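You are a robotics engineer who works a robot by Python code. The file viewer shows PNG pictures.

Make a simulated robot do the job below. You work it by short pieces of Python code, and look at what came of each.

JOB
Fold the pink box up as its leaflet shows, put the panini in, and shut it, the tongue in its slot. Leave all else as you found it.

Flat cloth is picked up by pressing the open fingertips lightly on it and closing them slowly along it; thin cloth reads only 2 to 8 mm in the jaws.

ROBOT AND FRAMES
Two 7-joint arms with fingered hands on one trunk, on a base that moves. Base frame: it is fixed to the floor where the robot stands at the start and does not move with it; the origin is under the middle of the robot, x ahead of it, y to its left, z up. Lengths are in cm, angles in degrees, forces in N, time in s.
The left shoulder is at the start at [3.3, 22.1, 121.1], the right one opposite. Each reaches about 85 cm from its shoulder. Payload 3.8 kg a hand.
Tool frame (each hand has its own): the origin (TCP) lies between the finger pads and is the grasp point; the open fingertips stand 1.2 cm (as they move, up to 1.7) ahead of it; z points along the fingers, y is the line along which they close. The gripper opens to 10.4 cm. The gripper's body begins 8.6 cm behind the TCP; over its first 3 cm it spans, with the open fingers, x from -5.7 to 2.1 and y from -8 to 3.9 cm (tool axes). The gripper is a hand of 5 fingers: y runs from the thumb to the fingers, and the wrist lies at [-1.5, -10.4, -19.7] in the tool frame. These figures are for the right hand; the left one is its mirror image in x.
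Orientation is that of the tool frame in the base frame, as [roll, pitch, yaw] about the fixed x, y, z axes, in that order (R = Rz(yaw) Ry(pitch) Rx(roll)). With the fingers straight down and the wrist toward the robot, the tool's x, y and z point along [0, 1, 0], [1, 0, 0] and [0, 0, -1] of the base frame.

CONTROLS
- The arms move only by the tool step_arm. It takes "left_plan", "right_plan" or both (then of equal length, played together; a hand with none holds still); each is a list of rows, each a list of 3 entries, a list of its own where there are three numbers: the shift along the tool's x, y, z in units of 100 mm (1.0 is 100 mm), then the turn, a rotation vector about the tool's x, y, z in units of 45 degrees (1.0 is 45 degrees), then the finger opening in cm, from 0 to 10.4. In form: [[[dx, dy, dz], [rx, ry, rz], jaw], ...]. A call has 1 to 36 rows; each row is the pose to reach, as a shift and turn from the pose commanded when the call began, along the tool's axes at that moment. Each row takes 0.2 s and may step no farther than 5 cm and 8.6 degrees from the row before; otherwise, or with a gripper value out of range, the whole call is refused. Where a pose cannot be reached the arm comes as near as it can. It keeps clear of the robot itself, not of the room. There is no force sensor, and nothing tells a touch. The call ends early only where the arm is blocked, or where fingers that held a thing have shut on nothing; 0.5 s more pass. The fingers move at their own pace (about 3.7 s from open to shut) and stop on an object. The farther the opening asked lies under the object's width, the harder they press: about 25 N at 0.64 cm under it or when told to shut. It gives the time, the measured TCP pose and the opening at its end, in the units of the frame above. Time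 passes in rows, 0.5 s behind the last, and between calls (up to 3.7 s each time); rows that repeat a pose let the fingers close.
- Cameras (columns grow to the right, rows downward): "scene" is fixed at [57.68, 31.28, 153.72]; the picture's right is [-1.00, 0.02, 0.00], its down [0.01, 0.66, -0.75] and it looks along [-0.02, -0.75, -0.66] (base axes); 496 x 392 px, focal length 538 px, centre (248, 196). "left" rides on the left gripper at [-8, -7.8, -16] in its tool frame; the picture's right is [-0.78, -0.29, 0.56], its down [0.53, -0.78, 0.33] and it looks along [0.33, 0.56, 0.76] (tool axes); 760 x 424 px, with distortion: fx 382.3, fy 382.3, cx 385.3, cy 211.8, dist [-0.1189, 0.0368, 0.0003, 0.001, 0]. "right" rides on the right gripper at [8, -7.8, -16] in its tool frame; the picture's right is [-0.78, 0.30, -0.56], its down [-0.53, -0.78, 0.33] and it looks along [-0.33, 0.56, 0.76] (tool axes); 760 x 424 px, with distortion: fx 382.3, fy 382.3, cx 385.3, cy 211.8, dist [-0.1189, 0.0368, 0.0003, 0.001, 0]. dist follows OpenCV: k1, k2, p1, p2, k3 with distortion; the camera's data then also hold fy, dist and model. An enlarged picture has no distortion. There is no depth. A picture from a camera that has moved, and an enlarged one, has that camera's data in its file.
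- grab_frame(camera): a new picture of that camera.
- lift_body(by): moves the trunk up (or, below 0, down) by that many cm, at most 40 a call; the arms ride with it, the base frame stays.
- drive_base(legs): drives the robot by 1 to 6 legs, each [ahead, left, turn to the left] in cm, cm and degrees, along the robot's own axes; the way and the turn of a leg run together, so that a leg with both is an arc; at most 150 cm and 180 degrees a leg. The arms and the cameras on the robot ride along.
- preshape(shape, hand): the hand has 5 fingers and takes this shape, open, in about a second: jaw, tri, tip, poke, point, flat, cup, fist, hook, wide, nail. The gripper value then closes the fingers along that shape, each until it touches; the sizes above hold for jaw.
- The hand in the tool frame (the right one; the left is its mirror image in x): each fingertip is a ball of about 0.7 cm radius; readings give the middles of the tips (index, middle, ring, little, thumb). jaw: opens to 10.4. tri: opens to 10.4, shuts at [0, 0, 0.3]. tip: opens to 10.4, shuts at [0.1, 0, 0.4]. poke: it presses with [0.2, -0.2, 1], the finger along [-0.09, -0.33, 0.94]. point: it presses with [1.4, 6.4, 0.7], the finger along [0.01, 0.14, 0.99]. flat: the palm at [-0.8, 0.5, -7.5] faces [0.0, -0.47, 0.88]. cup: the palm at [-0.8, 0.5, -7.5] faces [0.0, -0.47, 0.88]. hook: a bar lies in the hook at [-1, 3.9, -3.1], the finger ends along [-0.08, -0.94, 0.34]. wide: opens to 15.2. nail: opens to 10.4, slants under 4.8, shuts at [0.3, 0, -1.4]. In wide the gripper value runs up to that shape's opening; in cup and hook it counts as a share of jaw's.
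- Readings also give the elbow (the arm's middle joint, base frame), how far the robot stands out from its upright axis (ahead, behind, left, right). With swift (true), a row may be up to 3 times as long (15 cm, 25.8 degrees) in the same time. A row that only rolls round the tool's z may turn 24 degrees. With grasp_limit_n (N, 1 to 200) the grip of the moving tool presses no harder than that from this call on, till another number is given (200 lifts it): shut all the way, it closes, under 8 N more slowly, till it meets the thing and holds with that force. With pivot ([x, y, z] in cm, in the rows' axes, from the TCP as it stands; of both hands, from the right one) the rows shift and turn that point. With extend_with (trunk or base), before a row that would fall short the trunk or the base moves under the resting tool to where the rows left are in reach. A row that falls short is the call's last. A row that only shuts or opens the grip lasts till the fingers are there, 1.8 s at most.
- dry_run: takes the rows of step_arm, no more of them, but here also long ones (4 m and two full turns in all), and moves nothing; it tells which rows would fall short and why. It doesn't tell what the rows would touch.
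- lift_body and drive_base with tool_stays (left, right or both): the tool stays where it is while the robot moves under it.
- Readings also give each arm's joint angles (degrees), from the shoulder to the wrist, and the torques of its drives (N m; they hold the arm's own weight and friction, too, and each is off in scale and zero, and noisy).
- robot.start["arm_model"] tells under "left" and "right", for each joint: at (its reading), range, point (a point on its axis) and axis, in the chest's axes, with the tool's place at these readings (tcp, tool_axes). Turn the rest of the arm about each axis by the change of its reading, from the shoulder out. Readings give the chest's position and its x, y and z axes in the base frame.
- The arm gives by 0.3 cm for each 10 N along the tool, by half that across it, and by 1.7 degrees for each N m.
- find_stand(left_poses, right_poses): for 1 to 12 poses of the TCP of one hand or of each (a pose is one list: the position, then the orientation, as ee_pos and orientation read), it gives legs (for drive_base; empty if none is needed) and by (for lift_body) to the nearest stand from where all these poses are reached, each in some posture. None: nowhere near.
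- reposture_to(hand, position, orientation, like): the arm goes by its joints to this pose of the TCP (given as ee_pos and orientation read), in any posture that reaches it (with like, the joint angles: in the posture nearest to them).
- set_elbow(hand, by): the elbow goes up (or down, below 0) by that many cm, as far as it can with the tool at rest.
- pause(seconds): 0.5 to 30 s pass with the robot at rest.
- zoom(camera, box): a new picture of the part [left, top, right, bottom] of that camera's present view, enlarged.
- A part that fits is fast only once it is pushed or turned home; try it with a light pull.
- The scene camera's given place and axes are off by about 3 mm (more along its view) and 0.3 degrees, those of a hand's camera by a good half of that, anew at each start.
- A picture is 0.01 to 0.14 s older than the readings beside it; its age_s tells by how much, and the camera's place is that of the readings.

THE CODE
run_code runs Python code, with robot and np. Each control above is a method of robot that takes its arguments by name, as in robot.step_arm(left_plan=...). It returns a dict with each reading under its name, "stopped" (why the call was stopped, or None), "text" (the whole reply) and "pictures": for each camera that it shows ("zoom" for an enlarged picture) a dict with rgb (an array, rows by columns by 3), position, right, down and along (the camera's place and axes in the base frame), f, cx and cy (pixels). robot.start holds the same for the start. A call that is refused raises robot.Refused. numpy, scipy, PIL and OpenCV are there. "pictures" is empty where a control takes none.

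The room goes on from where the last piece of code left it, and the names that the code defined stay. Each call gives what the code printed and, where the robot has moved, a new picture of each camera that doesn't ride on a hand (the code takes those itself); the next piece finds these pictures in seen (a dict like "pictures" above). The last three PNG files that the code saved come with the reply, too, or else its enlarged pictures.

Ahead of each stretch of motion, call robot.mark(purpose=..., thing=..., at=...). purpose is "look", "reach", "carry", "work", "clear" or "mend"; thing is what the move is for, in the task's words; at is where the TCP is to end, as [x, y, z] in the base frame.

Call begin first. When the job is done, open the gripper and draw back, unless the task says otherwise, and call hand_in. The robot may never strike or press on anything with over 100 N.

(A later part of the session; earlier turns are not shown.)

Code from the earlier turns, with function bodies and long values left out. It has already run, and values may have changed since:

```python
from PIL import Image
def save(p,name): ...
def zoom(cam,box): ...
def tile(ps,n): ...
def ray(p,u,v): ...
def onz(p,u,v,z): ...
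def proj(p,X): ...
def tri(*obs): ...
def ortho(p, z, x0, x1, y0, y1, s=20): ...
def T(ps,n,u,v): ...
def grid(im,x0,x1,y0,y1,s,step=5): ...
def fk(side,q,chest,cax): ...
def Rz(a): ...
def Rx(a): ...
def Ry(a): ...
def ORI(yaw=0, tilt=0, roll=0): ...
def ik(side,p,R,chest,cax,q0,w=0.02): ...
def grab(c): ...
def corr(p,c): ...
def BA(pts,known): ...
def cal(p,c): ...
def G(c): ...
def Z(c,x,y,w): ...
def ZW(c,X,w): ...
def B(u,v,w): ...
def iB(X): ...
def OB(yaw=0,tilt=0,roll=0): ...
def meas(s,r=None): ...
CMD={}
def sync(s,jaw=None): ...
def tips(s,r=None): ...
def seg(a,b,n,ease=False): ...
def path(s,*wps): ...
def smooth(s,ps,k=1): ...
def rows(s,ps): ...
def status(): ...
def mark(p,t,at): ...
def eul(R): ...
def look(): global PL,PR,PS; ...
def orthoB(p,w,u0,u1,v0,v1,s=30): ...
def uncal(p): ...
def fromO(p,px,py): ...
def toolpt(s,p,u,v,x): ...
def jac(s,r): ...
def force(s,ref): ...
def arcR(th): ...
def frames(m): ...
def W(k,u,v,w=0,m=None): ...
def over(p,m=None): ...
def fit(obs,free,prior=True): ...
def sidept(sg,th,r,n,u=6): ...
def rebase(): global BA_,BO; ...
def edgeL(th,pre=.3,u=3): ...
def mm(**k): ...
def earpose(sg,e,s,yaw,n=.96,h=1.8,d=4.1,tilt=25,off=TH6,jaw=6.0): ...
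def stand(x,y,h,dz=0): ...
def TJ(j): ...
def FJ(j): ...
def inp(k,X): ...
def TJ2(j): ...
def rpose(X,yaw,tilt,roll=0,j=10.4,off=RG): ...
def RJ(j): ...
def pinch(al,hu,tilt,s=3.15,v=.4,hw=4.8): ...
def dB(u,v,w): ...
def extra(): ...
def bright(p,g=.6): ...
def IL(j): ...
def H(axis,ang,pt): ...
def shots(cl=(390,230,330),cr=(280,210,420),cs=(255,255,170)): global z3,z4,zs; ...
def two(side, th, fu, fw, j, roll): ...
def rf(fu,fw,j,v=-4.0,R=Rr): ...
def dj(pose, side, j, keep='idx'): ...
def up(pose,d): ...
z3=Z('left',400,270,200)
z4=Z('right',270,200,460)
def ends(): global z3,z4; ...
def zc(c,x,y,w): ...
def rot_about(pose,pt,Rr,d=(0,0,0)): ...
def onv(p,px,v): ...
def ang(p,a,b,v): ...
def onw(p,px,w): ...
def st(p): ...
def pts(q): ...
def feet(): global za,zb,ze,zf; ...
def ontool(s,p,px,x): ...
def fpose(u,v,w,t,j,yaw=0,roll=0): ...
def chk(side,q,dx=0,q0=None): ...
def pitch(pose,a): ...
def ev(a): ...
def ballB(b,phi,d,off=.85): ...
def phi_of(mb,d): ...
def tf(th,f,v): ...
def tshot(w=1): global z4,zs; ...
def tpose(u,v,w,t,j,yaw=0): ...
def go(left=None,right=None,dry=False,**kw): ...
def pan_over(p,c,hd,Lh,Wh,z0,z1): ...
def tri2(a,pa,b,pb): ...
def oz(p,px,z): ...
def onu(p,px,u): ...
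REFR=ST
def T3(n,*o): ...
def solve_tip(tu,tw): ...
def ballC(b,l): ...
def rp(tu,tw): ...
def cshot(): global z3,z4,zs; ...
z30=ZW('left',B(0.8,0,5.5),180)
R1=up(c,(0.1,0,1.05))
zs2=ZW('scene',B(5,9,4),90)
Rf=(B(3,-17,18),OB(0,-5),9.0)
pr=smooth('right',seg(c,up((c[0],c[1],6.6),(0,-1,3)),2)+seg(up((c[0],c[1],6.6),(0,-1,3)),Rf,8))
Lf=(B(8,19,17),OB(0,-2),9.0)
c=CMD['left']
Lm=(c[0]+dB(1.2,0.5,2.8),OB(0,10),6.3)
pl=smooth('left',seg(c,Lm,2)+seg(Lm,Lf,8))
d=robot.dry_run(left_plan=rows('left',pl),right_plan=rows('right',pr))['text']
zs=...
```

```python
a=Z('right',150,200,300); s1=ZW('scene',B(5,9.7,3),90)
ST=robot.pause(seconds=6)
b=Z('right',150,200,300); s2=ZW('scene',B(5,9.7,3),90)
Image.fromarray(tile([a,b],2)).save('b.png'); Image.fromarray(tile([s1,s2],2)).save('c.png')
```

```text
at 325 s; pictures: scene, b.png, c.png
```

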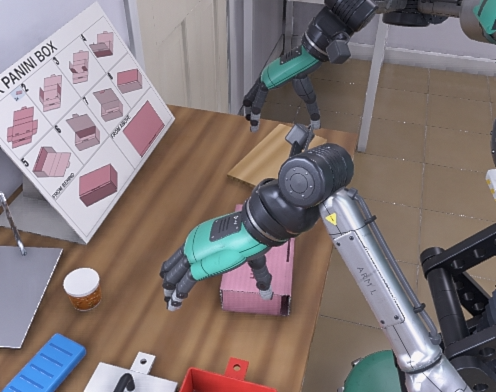

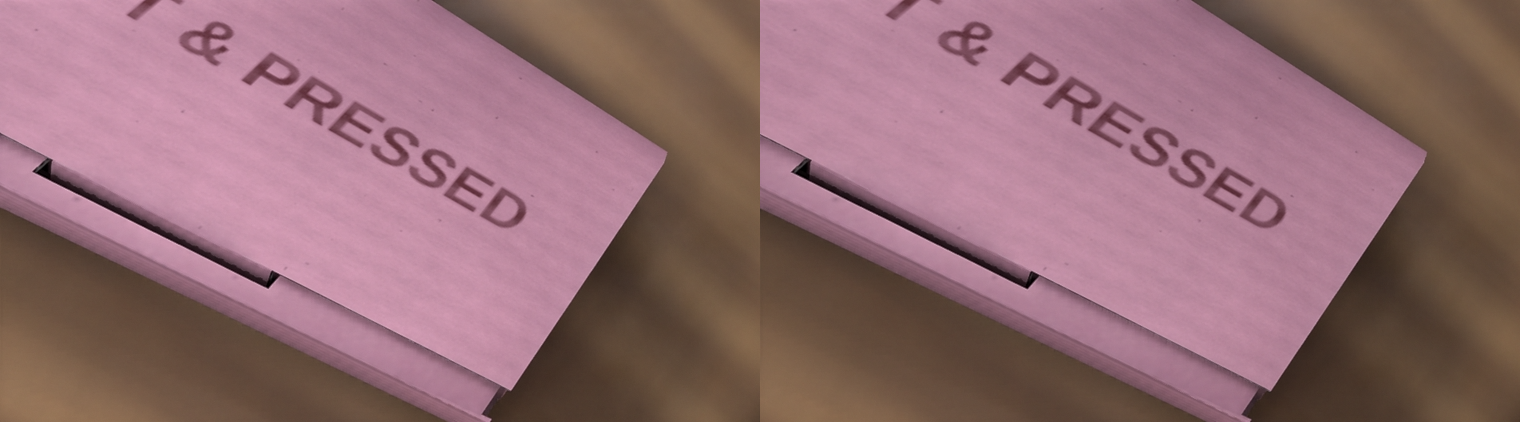

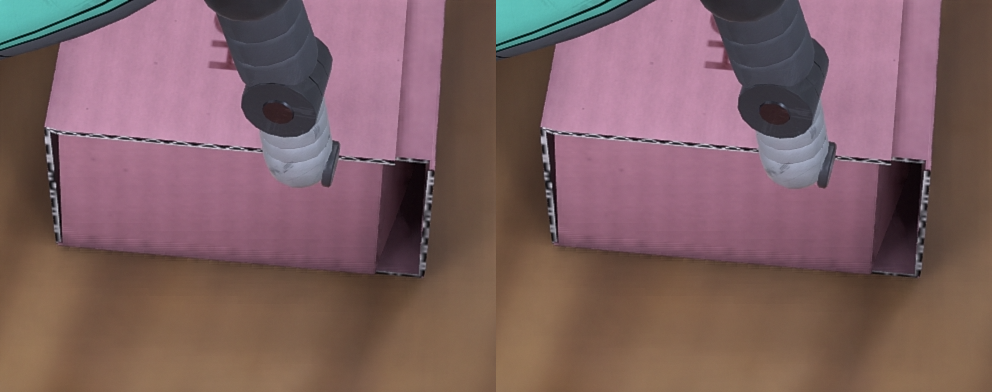

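Request:
hand_in()

```text
Handed in.
```

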